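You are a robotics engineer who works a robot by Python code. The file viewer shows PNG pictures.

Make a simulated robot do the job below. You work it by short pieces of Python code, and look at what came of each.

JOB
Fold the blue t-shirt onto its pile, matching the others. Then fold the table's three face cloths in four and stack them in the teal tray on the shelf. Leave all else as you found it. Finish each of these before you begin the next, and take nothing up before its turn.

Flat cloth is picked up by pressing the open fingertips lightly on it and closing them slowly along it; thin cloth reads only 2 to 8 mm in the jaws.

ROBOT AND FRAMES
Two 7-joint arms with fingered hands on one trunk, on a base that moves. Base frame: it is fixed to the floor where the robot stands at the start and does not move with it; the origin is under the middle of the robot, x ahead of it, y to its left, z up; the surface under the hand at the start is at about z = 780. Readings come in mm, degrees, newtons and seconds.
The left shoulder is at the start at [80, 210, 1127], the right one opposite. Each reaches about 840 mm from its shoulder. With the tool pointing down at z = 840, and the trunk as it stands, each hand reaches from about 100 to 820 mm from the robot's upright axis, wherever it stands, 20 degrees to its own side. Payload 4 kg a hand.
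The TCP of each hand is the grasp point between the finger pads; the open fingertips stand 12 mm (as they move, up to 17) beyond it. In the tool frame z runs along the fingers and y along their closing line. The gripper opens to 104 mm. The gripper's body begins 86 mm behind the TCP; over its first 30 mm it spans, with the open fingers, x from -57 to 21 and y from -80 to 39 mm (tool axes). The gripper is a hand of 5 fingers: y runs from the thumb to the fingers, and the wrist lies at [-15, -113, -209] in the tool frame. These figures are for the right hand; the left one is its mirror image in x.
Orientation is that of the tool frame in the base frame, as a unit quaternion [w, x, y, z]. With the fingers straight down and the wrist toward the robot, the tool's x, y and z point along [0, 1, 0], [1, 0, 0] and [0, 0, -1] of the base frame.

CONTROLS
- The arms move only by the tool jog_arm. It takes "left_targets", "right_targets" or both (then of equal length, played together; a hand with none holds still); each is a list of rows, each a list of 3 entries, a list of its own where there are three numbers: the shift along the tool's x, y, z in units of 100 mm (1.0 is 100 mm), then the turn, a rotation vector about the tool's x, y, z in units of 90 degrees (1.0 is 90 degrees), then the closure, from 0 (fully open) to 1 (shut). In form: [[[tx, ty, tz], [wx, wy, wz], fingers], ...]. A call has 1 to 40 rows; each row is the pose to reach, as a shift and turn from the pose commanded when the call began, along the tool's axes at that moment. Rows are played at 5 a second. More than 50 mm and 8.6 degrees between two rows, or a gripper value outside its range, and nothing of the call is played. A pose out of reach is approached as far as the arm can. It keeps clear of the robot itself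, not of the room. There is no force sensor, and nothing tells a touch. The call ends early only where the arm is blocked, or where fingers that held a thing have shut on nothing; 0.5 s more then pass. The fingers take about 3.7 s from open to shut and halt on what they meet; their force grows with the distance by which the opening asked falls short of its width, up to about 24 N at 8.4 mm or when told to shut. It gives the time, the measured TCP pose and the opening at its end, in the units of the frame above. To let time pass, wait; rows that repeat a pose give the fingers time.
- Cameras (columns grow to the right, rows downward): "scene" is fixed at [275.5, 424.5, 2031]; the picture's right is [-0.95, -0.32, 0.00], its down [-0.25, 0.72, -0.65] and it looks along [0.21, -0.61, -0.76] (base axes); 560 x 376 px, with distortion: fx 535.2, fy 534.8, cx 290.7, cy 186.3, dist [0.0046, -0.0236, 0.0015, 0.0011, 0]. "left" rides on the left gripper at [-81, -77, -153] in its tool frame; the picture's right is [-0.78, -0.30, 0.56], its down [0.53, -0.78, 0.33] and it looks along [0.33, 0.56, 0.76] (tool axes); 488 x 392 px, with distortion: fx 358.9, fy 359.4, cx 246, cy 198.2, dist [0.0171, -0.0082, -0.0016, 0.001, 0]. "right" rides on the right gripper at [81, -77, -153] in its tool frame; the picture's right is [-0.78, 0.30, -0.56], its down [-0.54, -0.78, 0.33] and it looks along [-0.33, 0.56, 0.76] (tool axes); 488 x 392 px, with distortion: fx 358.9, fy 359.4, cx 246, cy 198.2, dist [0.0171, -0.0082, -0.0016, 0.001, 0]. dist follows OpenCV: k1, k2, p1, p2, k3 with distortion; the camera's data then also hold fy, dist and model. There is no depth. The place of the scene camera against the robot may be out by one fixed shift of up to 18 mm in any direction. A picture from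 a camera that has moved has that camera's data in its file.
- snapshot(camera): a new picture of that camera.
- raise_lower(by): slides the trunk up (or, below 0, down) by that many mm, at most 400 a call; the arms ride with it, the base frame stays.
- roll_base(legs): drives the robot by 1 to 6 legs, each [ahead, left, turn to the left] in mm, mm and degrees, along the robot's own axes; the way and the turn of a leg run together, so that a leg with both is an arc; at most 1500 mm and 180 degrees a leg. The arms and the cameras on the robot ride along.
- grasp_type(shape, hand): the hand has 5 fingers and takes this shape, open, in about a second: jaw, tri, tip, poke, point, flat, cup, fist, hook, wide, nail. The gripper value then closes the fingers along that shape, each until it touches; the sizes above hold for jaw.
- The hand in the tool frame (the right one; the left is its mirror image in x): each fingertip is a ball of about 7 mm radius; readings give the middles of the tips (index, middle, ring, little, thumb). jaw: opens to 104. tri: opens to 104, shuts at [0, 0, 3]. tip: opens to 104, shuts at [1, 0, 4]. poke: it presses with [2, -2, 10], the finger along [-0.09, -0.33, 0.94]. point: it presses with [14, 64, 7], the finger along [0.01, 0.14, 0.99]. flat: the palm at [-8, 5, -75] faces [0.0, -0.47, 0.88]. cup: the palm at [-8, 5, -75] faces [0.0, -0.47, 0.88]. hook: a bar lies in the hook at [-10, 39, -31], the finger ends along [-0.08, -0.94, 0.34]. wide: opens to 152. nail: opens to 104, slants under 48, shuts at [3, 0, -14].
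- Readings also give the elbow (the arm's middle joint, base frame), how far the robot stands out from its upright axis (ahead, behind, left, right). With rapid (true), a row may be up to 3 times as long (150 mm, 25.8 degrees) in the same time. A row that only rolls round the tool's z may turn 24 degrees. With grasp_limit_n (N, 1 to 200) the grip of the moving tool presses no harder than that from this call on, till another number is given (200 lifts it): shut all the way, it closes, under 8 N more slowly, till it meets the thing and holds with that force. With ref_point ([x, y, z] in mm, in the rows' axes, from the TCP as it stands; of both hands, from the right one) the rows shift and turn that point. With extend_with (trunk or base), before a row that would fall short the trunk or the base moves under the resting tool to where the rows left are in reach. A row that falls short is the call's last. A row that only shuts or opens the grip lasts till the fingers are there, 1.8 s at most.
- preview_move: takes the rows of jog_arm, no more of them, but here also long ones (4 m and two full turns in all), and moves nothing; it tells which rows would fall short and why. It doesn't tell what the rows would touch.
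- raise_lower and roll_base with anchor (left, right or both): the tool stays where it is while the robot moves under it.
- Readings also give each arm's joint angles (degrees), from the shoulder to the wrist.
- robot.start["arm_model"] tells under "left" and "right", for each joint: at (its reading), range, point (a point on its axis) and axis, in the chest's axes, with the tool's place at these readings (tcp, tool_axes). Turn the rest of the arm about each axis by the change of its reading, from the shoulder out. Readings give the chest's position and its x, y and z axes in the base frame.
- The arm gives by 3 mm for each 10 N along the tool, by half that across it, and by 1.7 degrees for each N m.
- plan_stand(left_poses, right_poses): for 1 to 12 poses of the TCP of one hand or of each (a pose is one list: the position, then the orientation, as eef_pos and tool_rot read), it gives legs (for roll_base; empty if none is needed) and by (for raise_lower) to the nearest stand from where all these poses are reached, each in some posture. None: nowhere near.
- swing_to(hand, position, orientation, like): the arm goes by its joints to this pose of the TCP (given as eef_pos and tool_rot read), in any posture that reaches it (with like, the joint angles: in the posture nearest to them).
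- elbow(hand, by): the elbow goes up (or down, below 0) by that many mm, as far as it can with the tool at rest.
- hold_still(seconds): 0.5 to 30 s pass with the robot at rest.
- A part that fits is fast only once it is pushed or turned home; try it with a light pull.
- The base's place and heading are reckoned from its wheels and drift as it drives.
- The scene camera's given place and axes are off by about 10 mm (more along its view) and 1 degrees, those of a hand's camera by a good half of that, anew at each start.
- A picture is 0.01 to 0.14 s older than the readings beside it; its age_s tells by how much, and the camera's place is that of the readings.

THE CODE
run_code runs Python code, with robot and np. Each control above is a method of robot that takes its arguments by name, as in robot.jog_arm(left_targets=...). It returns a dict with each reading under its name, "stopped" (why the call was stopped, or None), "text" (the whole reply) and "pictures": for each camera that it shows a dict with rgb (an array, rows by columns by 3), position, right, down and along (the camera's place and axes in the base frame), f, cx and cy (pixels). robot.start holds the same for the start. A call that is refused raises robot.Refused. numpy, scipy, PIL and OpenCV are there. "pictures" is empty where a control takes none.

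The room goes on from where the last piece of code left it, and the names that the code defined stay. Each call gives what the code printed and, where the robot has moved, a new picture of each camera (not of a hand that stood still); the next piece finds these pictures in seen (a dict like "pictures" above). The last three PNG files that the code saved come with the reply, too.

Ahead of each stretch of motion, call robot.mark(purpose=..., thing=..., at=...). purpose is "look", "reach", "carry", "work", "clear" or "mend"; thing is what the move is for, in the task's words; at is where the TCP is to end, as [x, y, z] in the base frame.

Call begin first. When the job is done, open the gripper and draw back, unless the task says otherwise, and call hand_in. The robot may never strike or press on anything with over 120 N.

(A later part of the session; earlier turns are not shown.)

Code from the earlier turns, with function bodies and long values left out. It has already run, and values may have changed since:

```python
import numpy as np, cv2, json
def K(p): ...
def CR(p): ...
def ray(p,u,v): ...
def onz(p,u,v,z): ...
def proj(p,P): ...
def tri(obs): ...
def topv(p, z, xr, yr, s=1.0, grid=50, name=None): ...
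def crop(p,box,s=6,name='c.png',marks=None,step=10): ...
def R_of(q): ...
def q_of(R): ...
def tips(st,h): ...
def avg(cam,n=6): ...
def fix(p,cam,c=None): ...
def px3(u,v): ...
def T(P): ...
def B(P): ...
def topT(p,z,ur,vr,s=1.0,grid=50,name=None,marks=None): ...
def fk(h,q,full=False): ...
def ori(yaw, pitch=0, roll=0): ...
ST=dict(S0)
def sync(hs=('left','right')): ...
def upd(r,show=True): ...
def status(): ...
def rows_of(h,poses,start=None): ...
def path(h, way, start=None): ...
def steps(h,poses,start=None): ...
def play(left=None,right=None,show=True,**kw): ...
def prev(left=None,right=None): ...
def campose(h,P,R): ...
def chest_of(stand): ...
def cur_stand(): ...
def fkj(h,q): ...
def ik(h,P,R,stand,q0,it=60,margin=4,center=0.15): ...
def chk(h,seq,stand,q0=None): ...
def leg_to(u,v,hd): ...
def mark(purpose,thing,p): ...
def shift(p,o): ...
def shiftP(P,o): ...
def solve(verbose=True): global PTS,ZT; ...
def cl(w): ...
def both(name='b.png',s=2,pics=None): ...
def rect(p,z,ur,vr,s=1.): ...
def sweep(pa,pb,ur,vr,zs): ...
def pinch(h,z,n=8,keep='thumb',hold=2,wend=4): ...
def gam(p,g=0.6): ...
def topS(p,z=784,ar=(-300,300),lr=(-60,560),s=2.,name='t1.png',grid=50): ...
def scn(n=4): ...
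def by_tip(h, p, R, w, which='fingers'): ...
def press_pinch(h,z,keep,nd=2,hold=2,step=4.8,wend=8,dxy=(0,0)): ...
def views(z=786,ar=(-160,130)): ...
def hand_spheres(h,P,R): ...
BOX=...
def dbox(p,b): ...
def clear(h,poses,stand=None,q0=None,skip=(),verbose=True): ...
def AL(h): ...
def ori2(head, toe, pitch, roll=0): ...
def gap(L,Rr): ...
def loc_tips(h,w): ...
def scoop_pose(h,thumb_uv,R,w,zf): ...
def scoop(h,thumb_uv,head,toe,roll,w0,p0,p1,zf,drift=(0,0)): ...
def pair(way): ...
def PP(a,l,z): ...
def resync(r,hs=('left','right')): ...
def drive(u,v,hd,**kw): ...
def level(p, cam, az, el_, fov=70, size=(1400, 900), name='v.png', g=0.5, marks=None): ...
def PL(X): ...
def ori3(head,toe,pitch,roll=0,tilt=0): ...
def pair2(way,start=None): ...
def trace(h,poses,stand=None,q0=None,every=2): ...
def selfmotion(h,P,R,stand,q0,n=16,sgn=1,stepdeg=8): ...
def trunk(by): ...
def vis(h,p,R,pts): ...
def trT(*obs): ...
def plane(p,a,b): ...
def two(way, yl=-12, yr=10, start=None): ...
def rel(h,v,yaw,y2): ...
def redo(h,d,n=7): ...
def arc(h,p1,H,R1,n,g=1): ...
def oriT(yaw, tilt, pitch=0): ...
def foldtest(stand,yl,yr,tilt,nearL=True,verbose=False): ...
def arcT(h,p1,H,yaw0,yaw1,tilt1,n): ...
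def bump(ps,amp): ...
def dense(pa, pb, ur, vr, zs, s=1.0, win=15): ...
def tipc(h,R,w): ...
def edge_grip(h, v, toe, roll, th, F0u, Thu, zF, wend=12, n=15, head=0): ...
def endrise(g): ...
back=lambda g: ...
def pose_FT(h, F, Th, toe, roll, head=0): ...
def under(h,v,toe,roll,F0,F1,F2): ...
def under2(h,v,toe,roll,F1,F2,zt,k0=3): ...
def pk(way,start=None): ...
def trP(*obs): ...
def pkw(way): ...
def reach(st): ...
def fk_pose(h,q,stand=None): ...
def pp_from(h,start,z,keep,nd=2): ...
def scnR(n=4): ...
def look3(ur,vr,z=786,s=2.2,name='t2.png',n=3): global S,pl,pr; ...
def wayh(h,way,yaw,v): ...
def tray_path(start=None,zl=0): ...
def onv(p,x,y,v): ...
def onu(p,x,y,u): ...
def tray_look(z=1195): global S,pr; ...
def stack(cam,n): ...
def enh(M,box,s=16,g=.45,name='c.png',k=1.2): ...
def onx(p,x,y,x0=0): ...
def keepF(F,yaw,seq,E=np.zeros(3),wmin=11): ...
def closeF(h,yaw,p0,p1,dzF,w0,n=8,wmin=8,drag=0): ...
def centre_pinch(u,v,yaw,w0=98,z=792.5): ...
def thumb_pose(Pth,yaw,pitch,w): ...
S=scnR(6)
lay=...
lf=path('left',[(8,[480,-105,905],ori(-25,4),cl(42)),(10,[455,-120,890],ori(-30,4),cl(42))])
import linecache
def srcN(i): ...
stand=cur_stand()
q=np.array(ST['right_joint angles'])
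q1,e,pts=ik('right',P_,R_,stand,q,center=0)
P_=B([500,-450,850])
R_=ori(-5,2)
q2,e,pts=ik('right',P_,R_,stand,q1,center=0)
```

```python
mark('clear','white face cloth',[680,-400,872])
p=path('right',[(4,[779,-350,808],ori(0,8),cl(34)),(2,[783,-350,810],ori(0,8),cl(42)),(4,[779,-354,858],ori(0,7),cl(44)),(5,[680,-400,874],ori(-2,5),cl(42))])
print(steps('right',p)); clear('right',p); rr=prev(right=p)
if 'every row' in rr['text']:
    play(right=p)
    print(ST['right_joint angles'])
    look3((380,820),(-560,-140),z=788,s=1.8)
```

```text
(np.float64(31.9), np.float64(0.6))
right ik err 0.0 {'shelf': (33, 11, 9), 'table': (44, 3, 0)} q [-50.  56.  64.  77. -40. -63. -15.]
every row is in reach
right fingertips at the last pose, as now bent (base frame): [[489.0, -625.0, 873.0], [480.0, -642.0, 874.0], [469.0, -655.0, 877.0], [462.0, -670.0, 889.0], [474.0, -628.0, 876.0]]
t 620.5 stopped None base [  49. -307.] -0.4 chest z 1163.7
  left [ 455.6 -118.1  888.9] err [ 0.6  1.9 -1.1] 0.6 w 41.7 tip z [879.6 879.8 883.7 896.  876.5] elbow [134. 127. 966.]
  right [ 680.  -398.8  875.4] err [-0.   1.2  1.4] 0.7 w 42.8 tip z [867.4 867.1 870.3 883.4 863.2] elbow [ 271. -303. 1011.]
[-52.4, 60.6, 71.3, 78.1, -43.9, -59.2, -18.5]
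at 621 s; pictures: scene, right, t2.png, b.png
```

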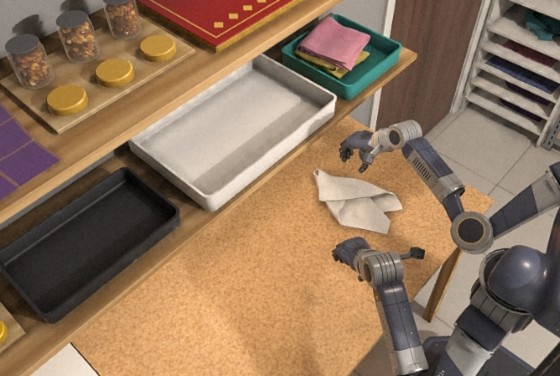

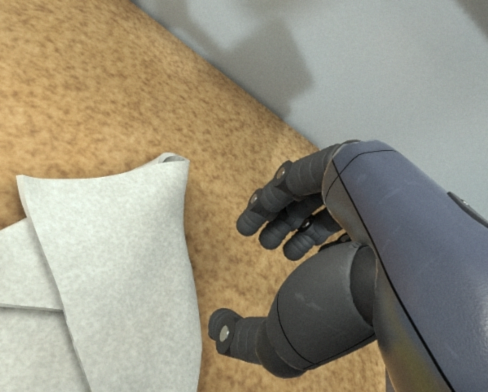

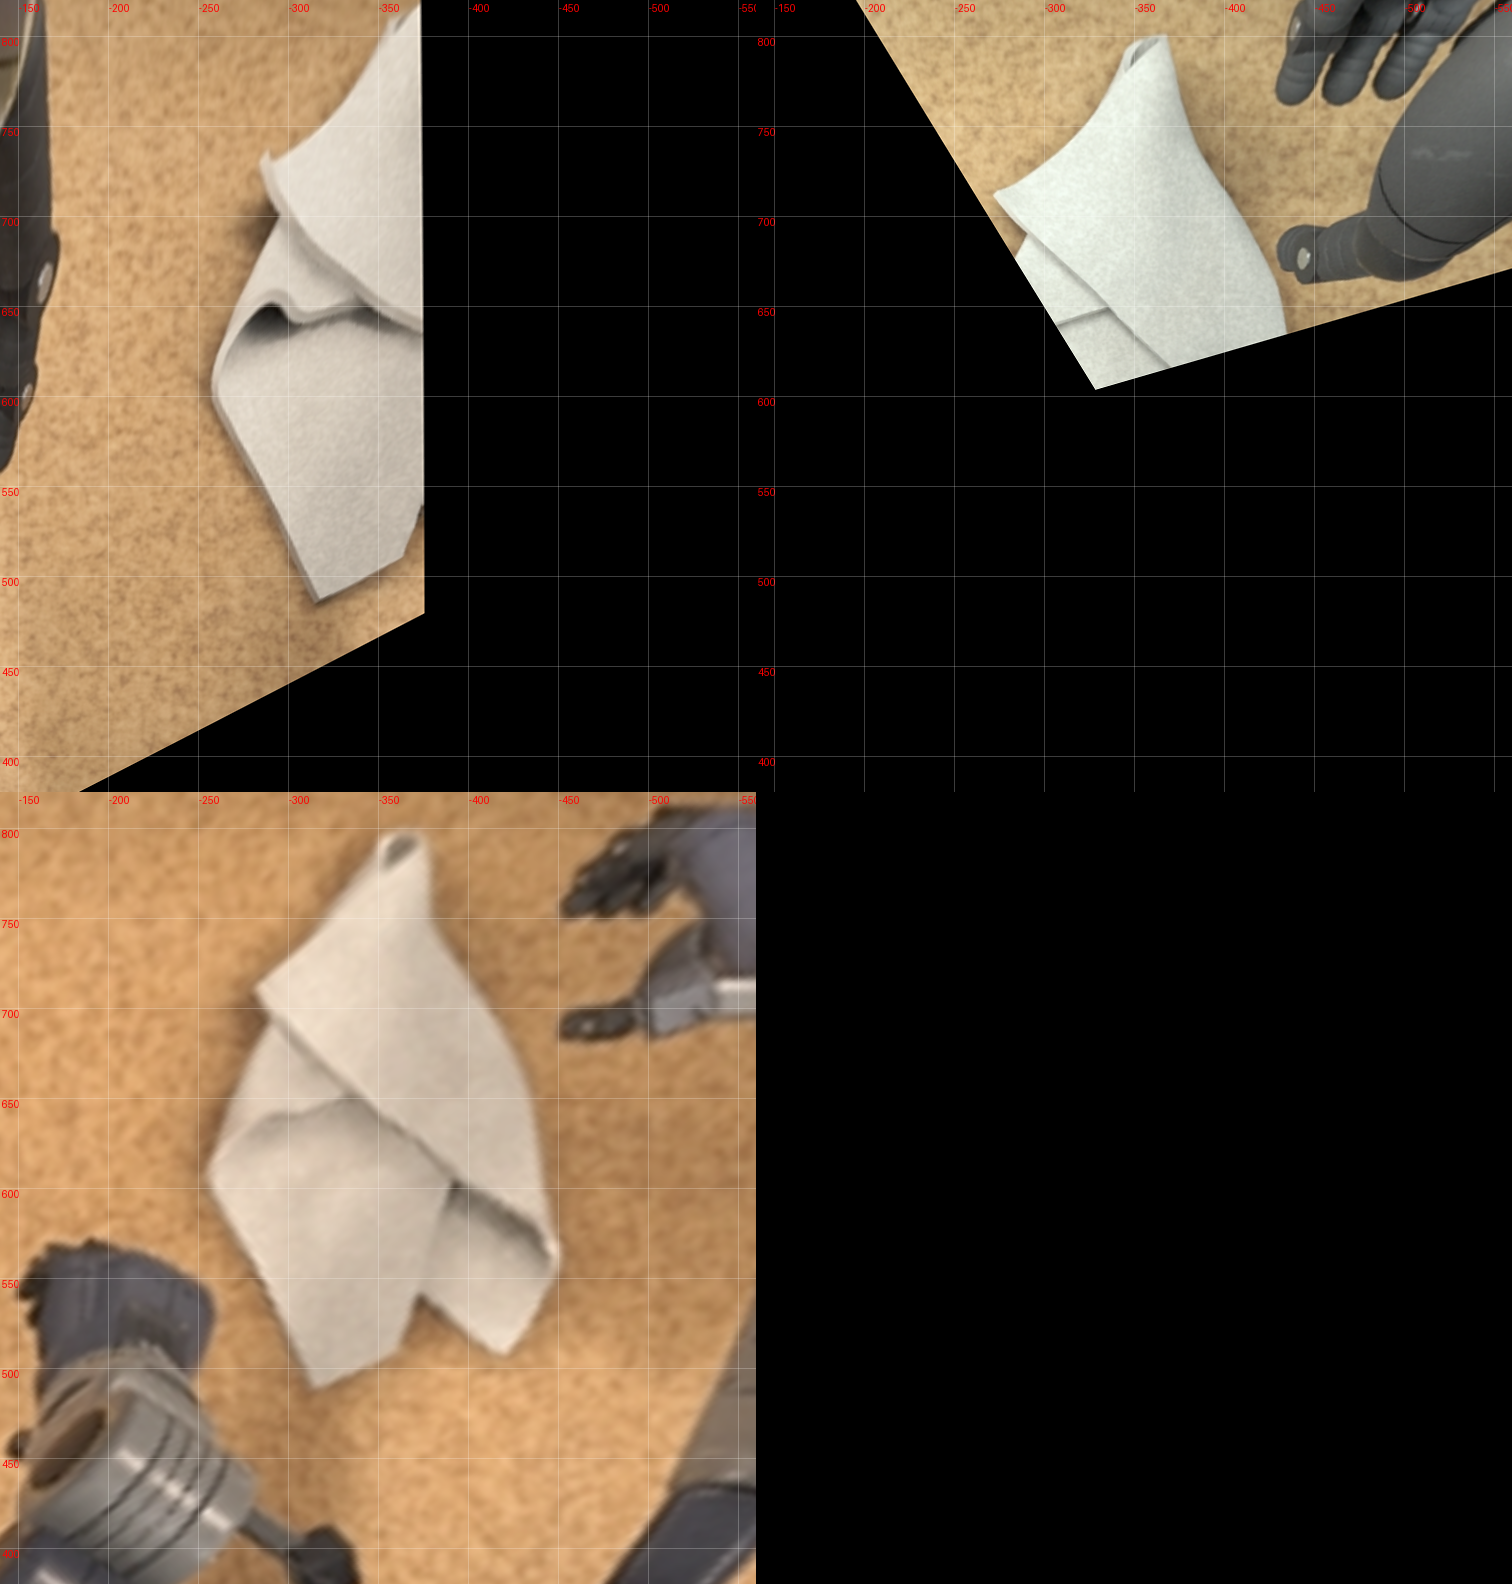

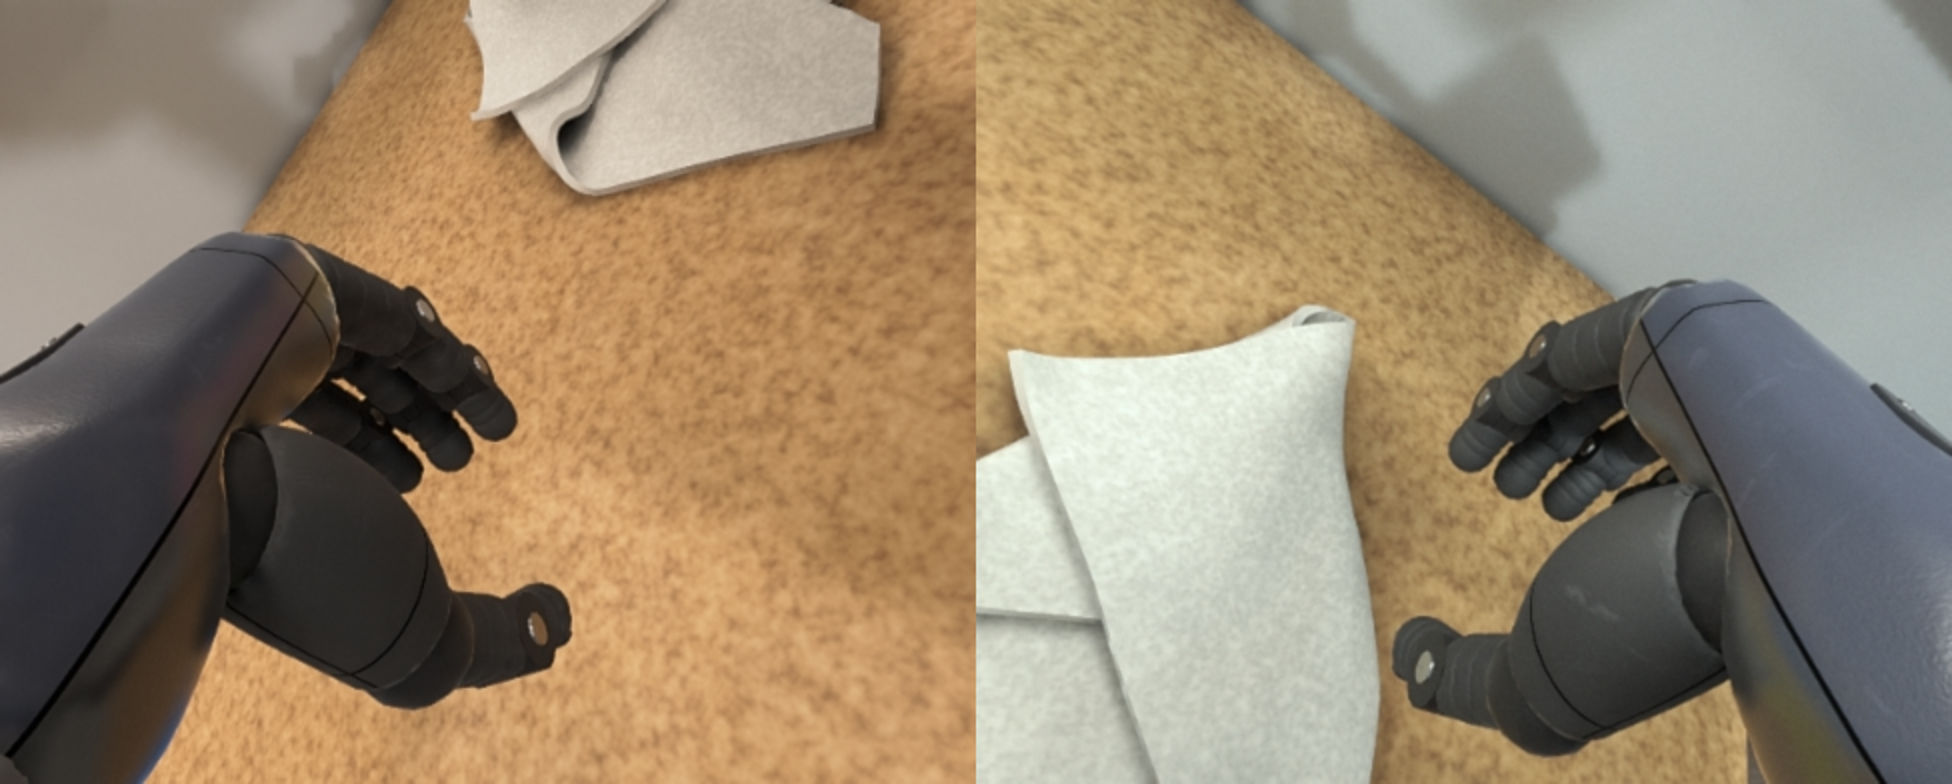

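```python
stand=cur_stand(); q0=np.array(ST['right_joint angles'])
Ph=B([505,-520,875]); Rh_=ori(0,2)
for seed in ([70,35,-85,115,25,-80,20],[45,20,-60,115,10,-85,20]):
    qg,e,pts=ik('right',Ph,Rh_,stand,seed,center=0); print(qg.round(),round(e,2),pts[3].round())
    c,Rc_=chest_of(stand)
    for t in np.linspace(0,1,9):
        q=q0+(qg-q0)*t; p_,r_,pts,J=fkj('right',q); Pw=Rc_@p_+c; Rw=Rc_@r_
        sp=hand_spheres('right',Pw,Rw); 
        d={n:round(min(dbox(a,b)-rr_ for a,rr_ in sp)) for n,b in BOX.items() if n in('shelf','table')}
        print('  ',round(t,2),T(Pw).round(),T(pts@Rc_.T+c)[3].round(),d)
```

```text
[ 66.  37. -79. 119.  22. -85.  29.] 0.0 [ 179. -687.  922.]
   0.0 [ 679. -398.  878.] [ 271. -301. 1011.] {'shelf': 62, 'table': 112}
   0.12 [ 721. -494.  979.] [ 314. -355.  994.] {'shelf': 13, 'table': 211}
   0.25 [ 727. -559. 1062.] [ 340. -417.  978.] {'shelf': -44, 'table': 283}
   0.38 [ 716. -589. 1113.] [ 348. -483.  964.] {'shelf': -33, 'table': 325}
   0.5 [ 698. -593. 1123.] [ 338. -546.  952.] {'shelf': -16, 'table': 331}
   0.62 [ 675. -584. 1091.] [ 311. -601.  942.] {'shelf': -22, 'table': 303}
   0.75 [ 640. -570. 1027.] [ 273. -644.  935.] {'shelf': 4, 'table': 249}
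   0.88 [ 583. -550.  948.] [ 227. -673.  928.] {'shelf': 90, 'table': 184}
   1.0 [ 505. -520.  875.] [ 179. -687.  922.] {'shelf': 181, 'table': 106}
[ 53.  21. -57. 119.  12. -90.  13.] 0.0 [ 171. -605.  880.]
   0.0 [ 679. -398.  878.] [ 271. -301. 1011.] {'shelf': 62, 'table': 112}
   0.12 [ 706. -496.  945.] [ 305. -353.  986.] {'shelf': 39, 'table': 182}
   0.25 [ 707. -564.  998.] [ 322. -409.  962.] {'shelf': 9, 'table': 227}
   0.38 [ 694. -602. 1027.] [ 323. -466.  942.] {'shelf': -15, 'table': 251}
   0.5 [ 673. -617. 1028.] [ 308. -517.  924.] {'shelf': -5, 'table': 251}
   0.62 [ 646. -613. 1004.] [ 281. -559.  910.] {'shelf': 25, 'table': 230}
   0.75 [ 609. -596.  962.] [ 246. -588.  898.] {'shelf': 70, 'table': 194}
   0.88 [ 561. -565.  914.] [ 208. -603.  888.] {'shelf': 126, 'table': 152}
   1.0 [ 505. -520.  875.] [ 171. -605.  880.] {'shelf': 181, 'table': 106}
at 621 s; pictures: none, as the robot has not moved
```

```python
mark('mend','white face cloth',[680,-400,874])
r=robot.elbow(hand='right',by=-130); upd(r,False); status(); print(ST['right_joint angles']); print(r['text'][:400])
```

```text
t 622.2 stopped None base [  49. -307.] -0.4 chest z 1162.5
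  left [ 455.6 -118.5  889.1] err [ 0.6  1.5 -0.9] 0.6 w 41.7 tip z [879.8 880.  883.9 896.2 876.7] elbow [134. 130. 968.]
  right [ 679.6 -399.1  875.5] err [-0.4  0.9  1.5] 0.5 w 42.8 tip z [867.4 867.1 870.3 883.4 863.4] elbow [ 285. -429.  923.]
[-28.0, 40.8, 20.5, 78.2, -19.5, -74.1, 6.8]
time: 622.2
left_eef_pos: [375.6, -283.8, 889.1]
left_tool_rot: [0.036, 0.945, 0.325, 0.009]
left_width: 41.7
left_shape: jaw
left_fingertips: [[-6.4, 27.5, 4.4], [10.9, 27.8, 4.1], [28.6, 28.4, 0.1], [43.0, 30.9, -12.1], [0.6, -29.5, 3.2]]
left_joint angles: [84.1, 49.5, -90.6, 125.7, 51.2, -70.7, 5.8]
left_elbow: [174.0, 69.0, 968.0]
right_eef_pos: [475.1, -628.8, 875.5]
right_tool_rot: [0.038,
at 622 s; pictures: scene
```

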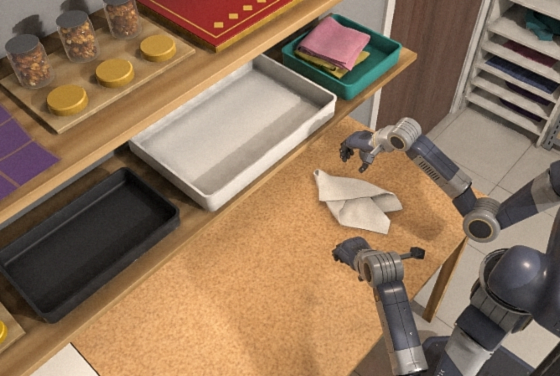

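```python
resync if False else None
R_=path('right',[(5,[610,-510,872],ori(3,3),cl(40)),(6,[515,-590,862],ori(8,2),cl(38))])
L=path('left',[(3,[462,-135,886],ori(-25,4),cl(41)),(6,[500,-260,858],ori(0,3),cl(39)),(5,[518,-318,822],ori(14,2),cl(38))])
Lx=L+path('left',[(3,[521,-320.5,792],ori(14,2),cl(38))],start=L[-1])
print(steps('left',L),steps('right',R_),gap(Lx,R_)); clear('left',Lx); clear('right',R_)
rr=prev(Lx,R_)
if 'every row' in rr['text'] and gap(Lx,R_)[0]>=10:
    mark('mend','white face cloth',[521,-320.5,792])
    play(L,R_); print(ST['right_joint angles'],ST['left_joint angles'])
    look3((440,680),(-500,-220),z=785,s=3)
```

```text
(np.float64(27.3), np.float64(4.2)) (np.float64(34.1), np.float64(1.1)) (52, 13, 10, 10)
left ik err 0.1 {'table': (23, 16, 0)} q [  9.  62. -98.  90.  24. -90. 102.]
right ik err 0.1 {} q [ -7.  18.  33. 111.  12. -94. -31.]
every row is in reach
left fingertips at the last pose, as now bent (base frame): [[388.0, -504.0, 789.0], [391.0, -487.0, 789.0], [393.0, -471.0, 793.0], [398.0, -456.0, 805.0], [333.0, -489.0, 788.0]]
right fingertips at the last pose, as now bent (base frame): [[280.0, -742.0, 859.0], [276.0, -759.0, 859.0], [272.0, -774.0, 863.0], [270.0, -790.0, 875.0], [222.0, -734.0, 858.0]]
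t 626.0 stopped None base [  49. -307.] -0.4 chest z 1163.3
  left [ 519.7 -315.6  821.3] err [ 1.7  2.4 -0.7] 0.4 w 38.5 tip z [811.2 811.6 815.1 827.2 810.2] elbow [319. -55. 934.]
  right [ 515.3 -588.3  861.5] err [ 0.3  1.7 -0.5] 0.5 w 38.2 tip z [851.7 851.3 856.2 867.8 850.7] elbow [ 200. -498.  873.]
[-8.0, 17.9, 32.8, 111.9, 12.0, -93.7, -30.6] [8.0, 41.4, -72.1, 94.4, 0.9, -99.0, 77.5]
at 626 s; pictures: scene, right, left, t2.png, b.png
```

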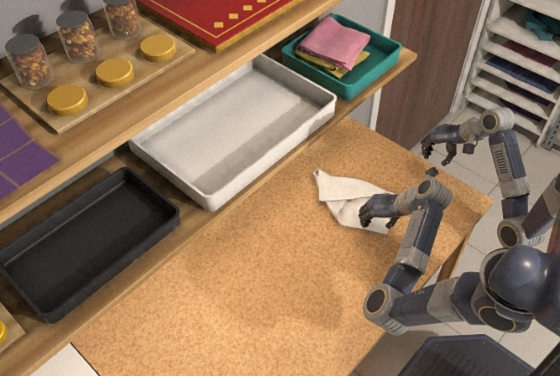

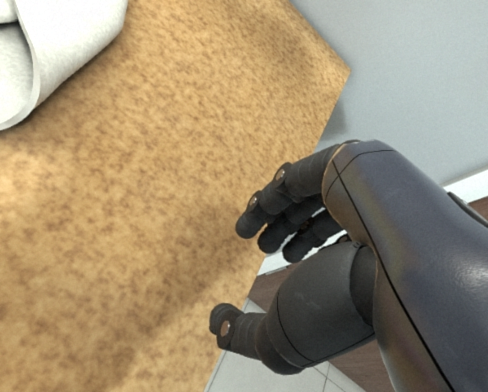

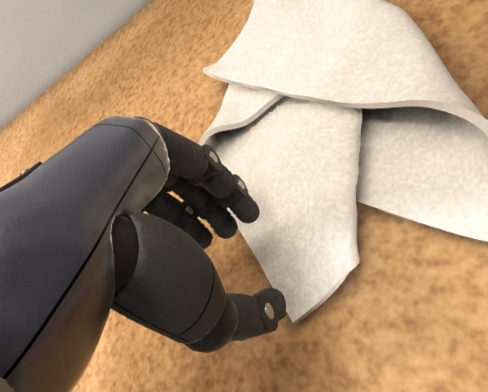

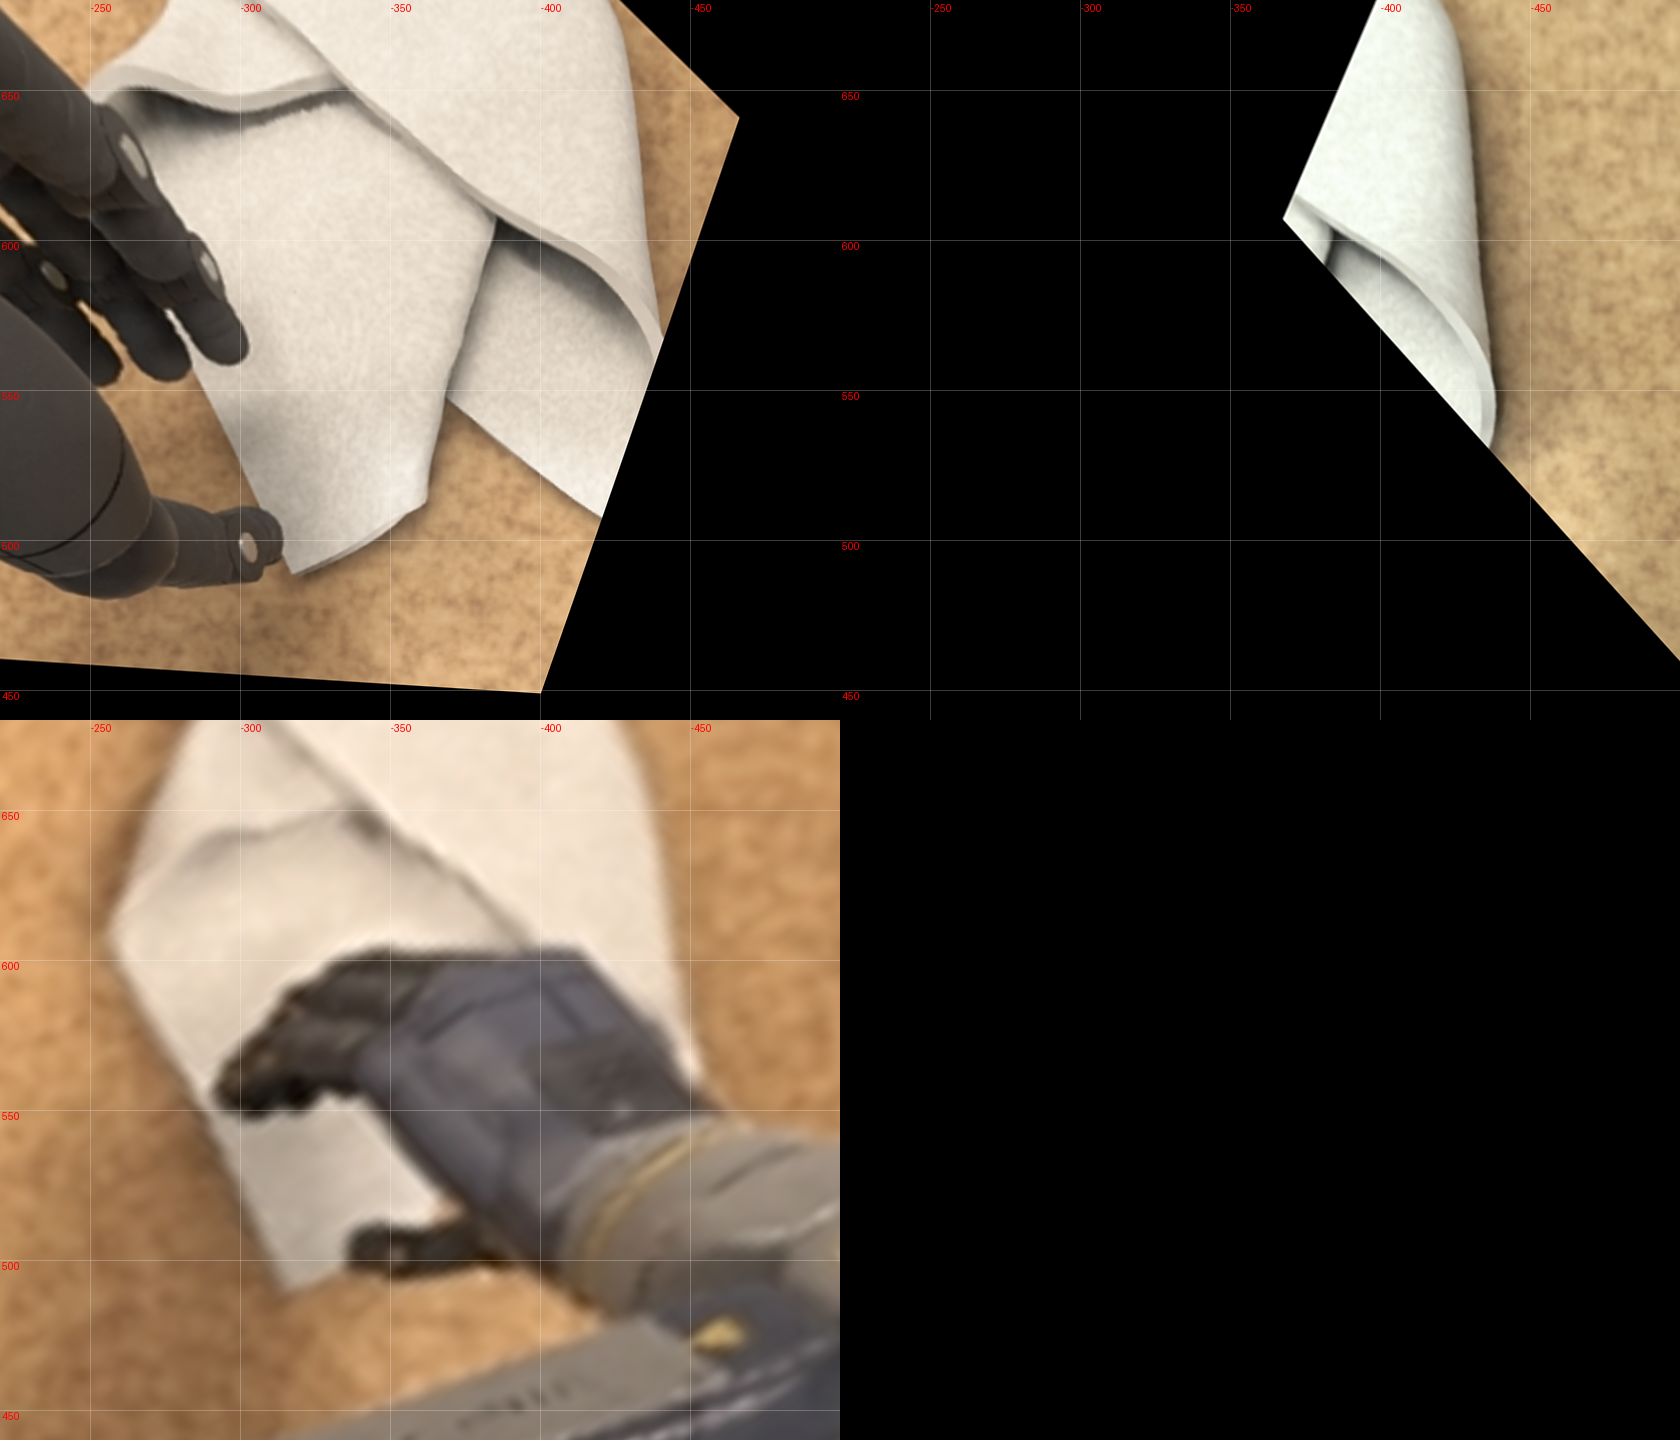

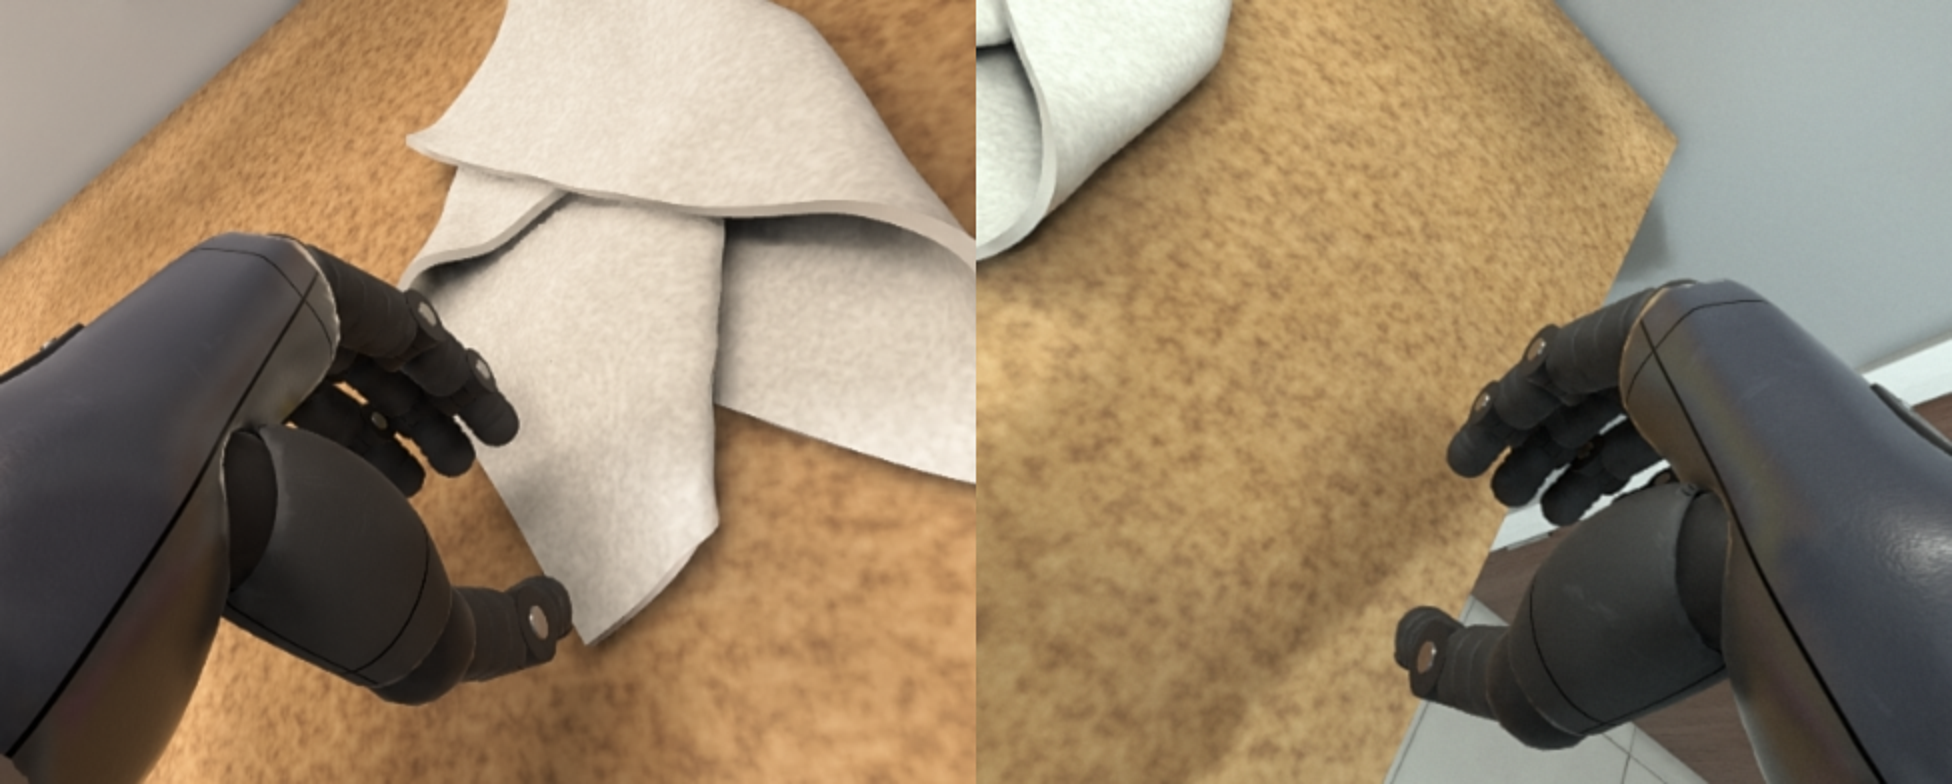

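```python
L=path('left',[(2,[523.5,-320.5,804],ori(14,2),cl(38))])
L=L+pp_from('left',L[-1],792,'mid')
mark('mend','white face cloth',[523.5,-320.5,792])
play(left=L)
L2=path('left',[(3,[522,-308,815],ori(11,2),1),(7,[528,-178,822],ori(-14,2),1)])
print(steps('left',L2)); rr=prev(left=L2)
if 'every row' in rr['text'] and ST['left_width']>2:
    mark('mend','white face cloth',[528,-178,822])
    play(left=L2)
look3((440,820),(-520,-120),z=785,s=2)
```

```text
t 629.7 stopped None base [  49. -307.] -0.4 chest z 1163.3
  left [ 526.1 -319.   793.8] err [2.6 1.5 1.8] 0.6 w 6.1 tip z [783.2 784.6 787.8 798.9 786.7] elbow [311. -55. 927.]
  right [ 515.2 -588.7  861.5] err [ 0.2  1.3 -0.5] 0.5 w 38.2 tip z [851.7 851.3 856.2 867.8 850.7] elbow [ 200. -498.  873.]
(np.float64(26.2), np.float64(3.6))
every row is in reach
left fingertips at the last pose, as now bent (base frame): [[429.0, -375.0, 818.0], [434.0, -361.0, 820.0], [441.0, -346.0, 822.0], [452.0, -334.0, 834.0], [418.0, -364.0, 821.0]]
t 632.2 stopped None base [  49. -307.] -0.4 chest z 1162.8
  left [ 528.4 -175.2  821. ] err [ 0.4  2.8 -1. ] 0.7 w 2.2 tip z [809.5 812.1 813.9 826.5 812.8] elbow [216.  77. 935.]
  right [ 515.4 -588.4  862.1] err [0.4 1.6 0.1] 0.4 w 38.2 tip z [852.3 851.9 856.8 868.4 851.3] elbow [ 201. -498.  873.]
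at 632 s; pictures: scene, left, t2.png, b.png
```

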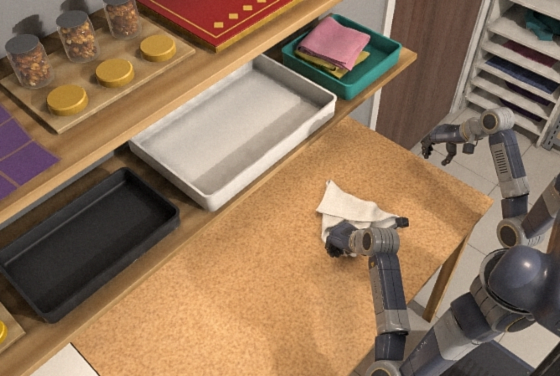

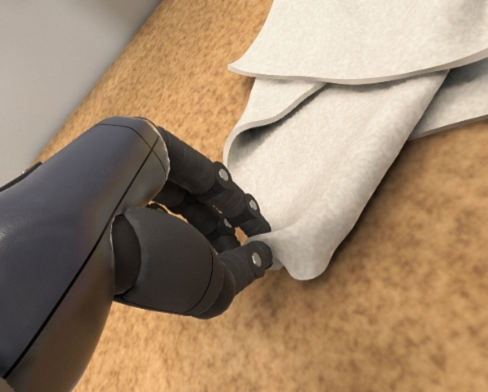

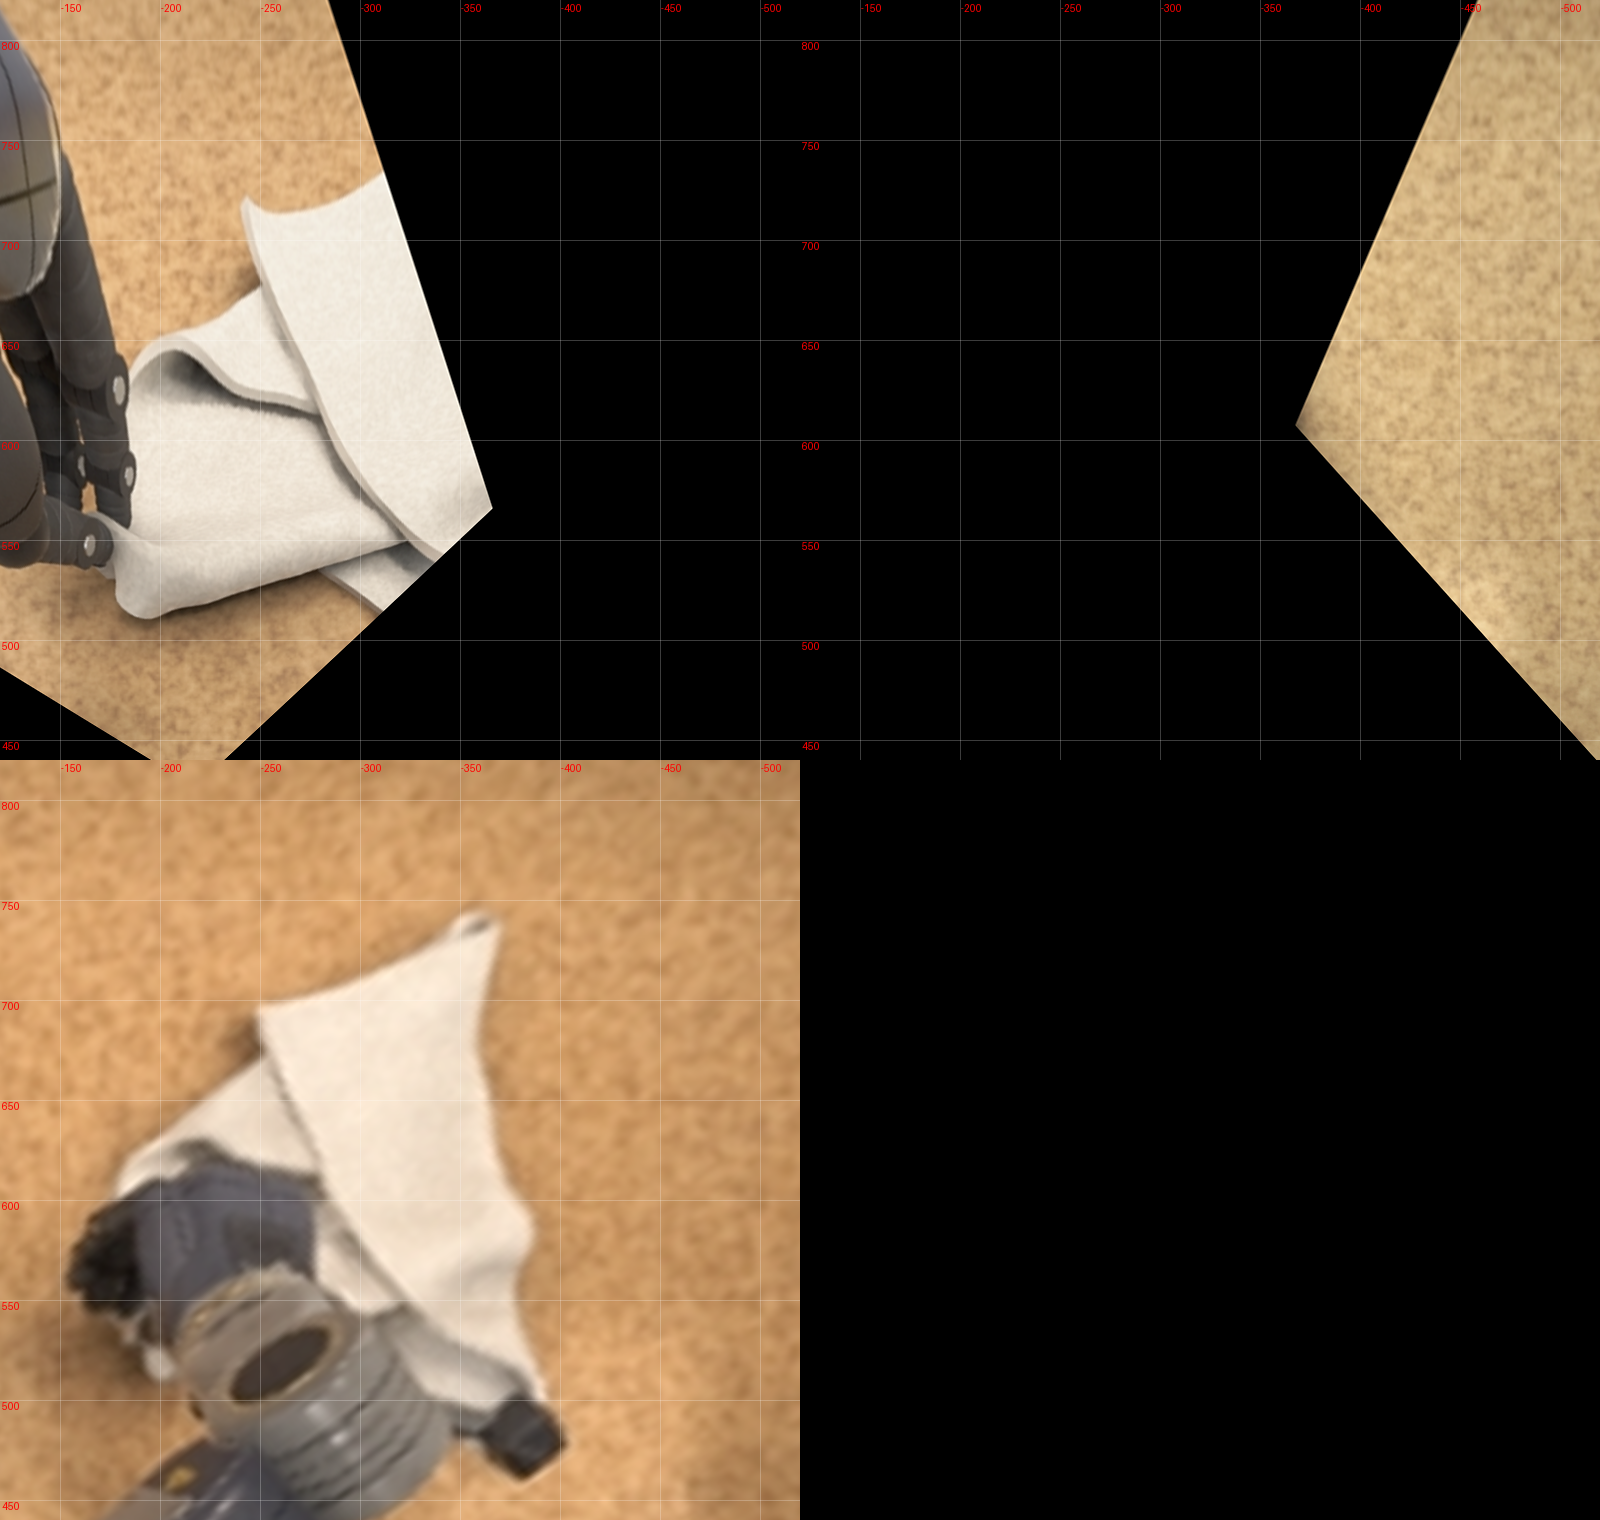

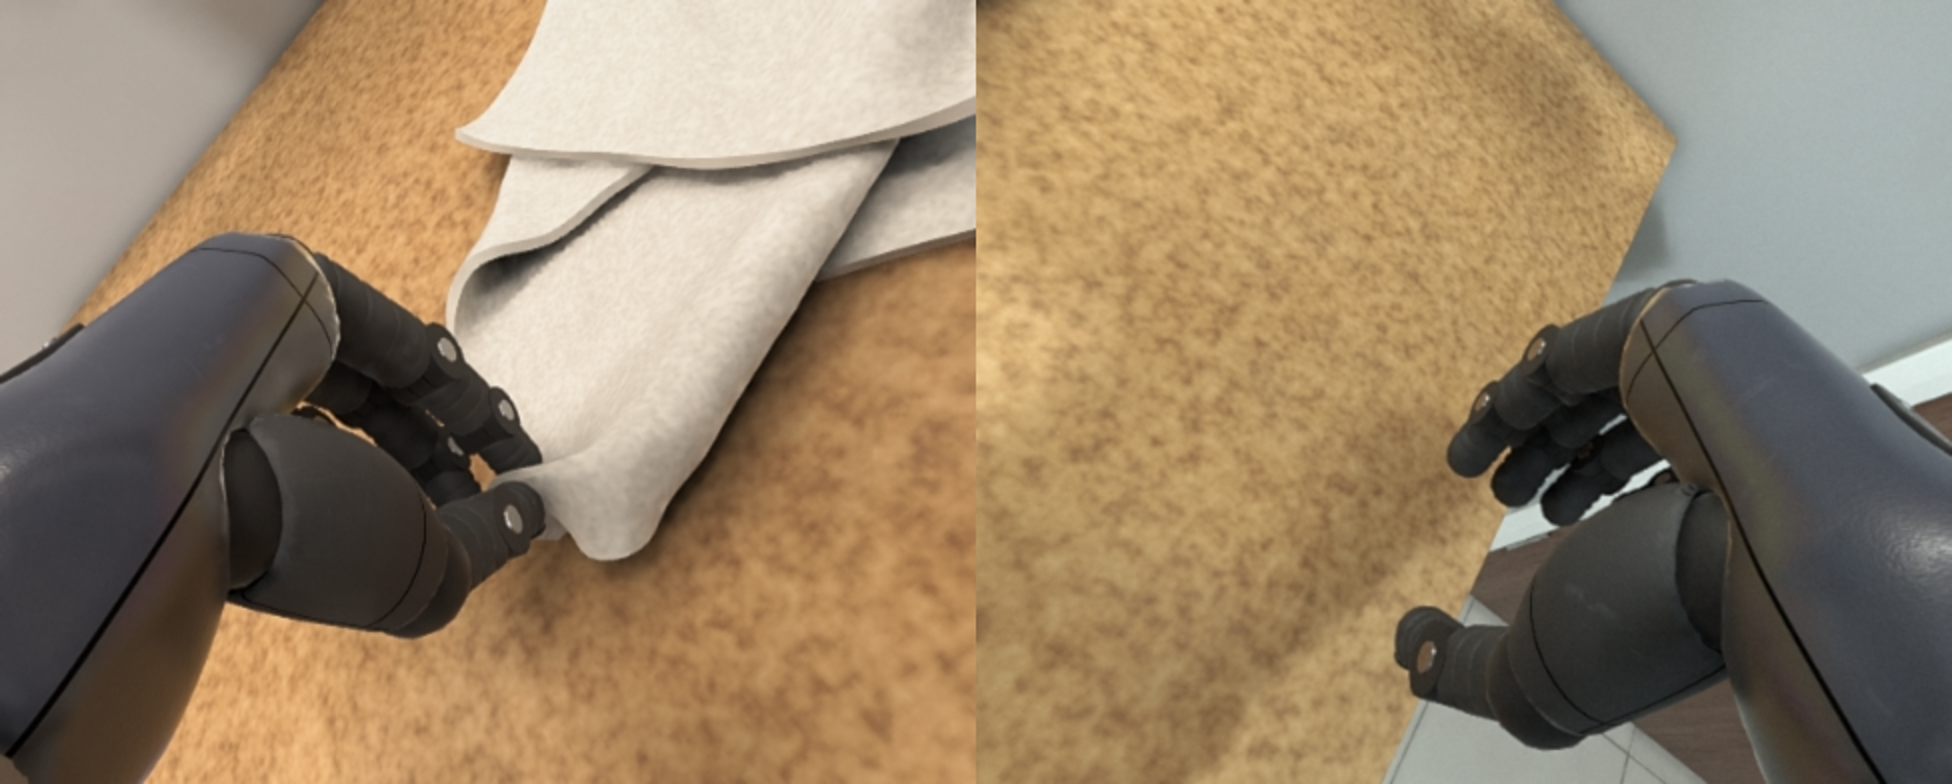

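```python
R_=path('right',[(8,[478,-402,848],ori(-8,2),cl(38))])
L=path('left',[(6,[528,-176,822],ori(-32,2),1)])
Rx=R_+path('right',[(4,[508,-365,792],ori(-18,2),cl(38))],start=R_[-1])
print(steps('left',L),steps('right',R_),gap(L,R_),gap(L,Rx)); clear('left',L); clear('right',Rx)
rr=prev(L,Rx)
if 'every row' in rr['text'] and gap(L,R_)[0]>=10:
    mark('mend','white face cloth',[508,-365,792])
    play(L,R_); print(ST['right_joint angles'],ST['left_joint angles'])
    look3((420,660),(-440,-160),z=785,s=3)
```

```text
(np.float64(0.5), np.float64(3.0)) (np.float64(35.3), np.float64(2.0)) (49, 7, 10, 10) (18, 10, 10, 10)
left ik err 0.0 {'table': (53, 5, 0)} q [ 60.  44. -87. 105.  41. -64.   7.]
right ik err 0.1 {'table': (23, 11, 0)} q [-46.  13.  14. 100. -32. -85.  45.]
every row is in reach
left fingertips at the last pose, as now bent (base frame): [[422.0, -377.0, 817.0], [434.0, -360.0, 820.0], [445.0, -349.0, 821.0], [459.0, -342.0, 834.0], [417.0, -363.0, 820.0]]
right fingertips at the last pose, as now bent (base frame): [[355.0, -543.0, 790.0], [344.0, -556.0, 790.0], [334.0, -568.0, 794.0], [325.0, -581.0, 806.0], [310.0, -513.0, 789.0]]
t 634.8 stopped None base [  49. -307.] -0.4 chest z 1162.7
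  left [ 528.3 -173.8  820.9] err [ 0.3  2.2 -1.1] 0.7 w 1.9 tip z [809.3 812.  813.8 826.  812.9] elbow [220. 105. 961.]
  right [ 478.3 -400.2  848.9] err [0.3 1.8 0.9] 0.7 w 38.2 tip z [839.2 838.9 843.7 855.3 837.9] elbow [ 142. -501.  863.]
[-38.7, 8.4, 11.1, 117.2, -22.8, -90.8, 27.3] [61.6, 47.7, -90.3, 105.5, 42.2, -61.5, 10.4]
at 635 s; pictures: scene, right, left, t2.png, b.png
```

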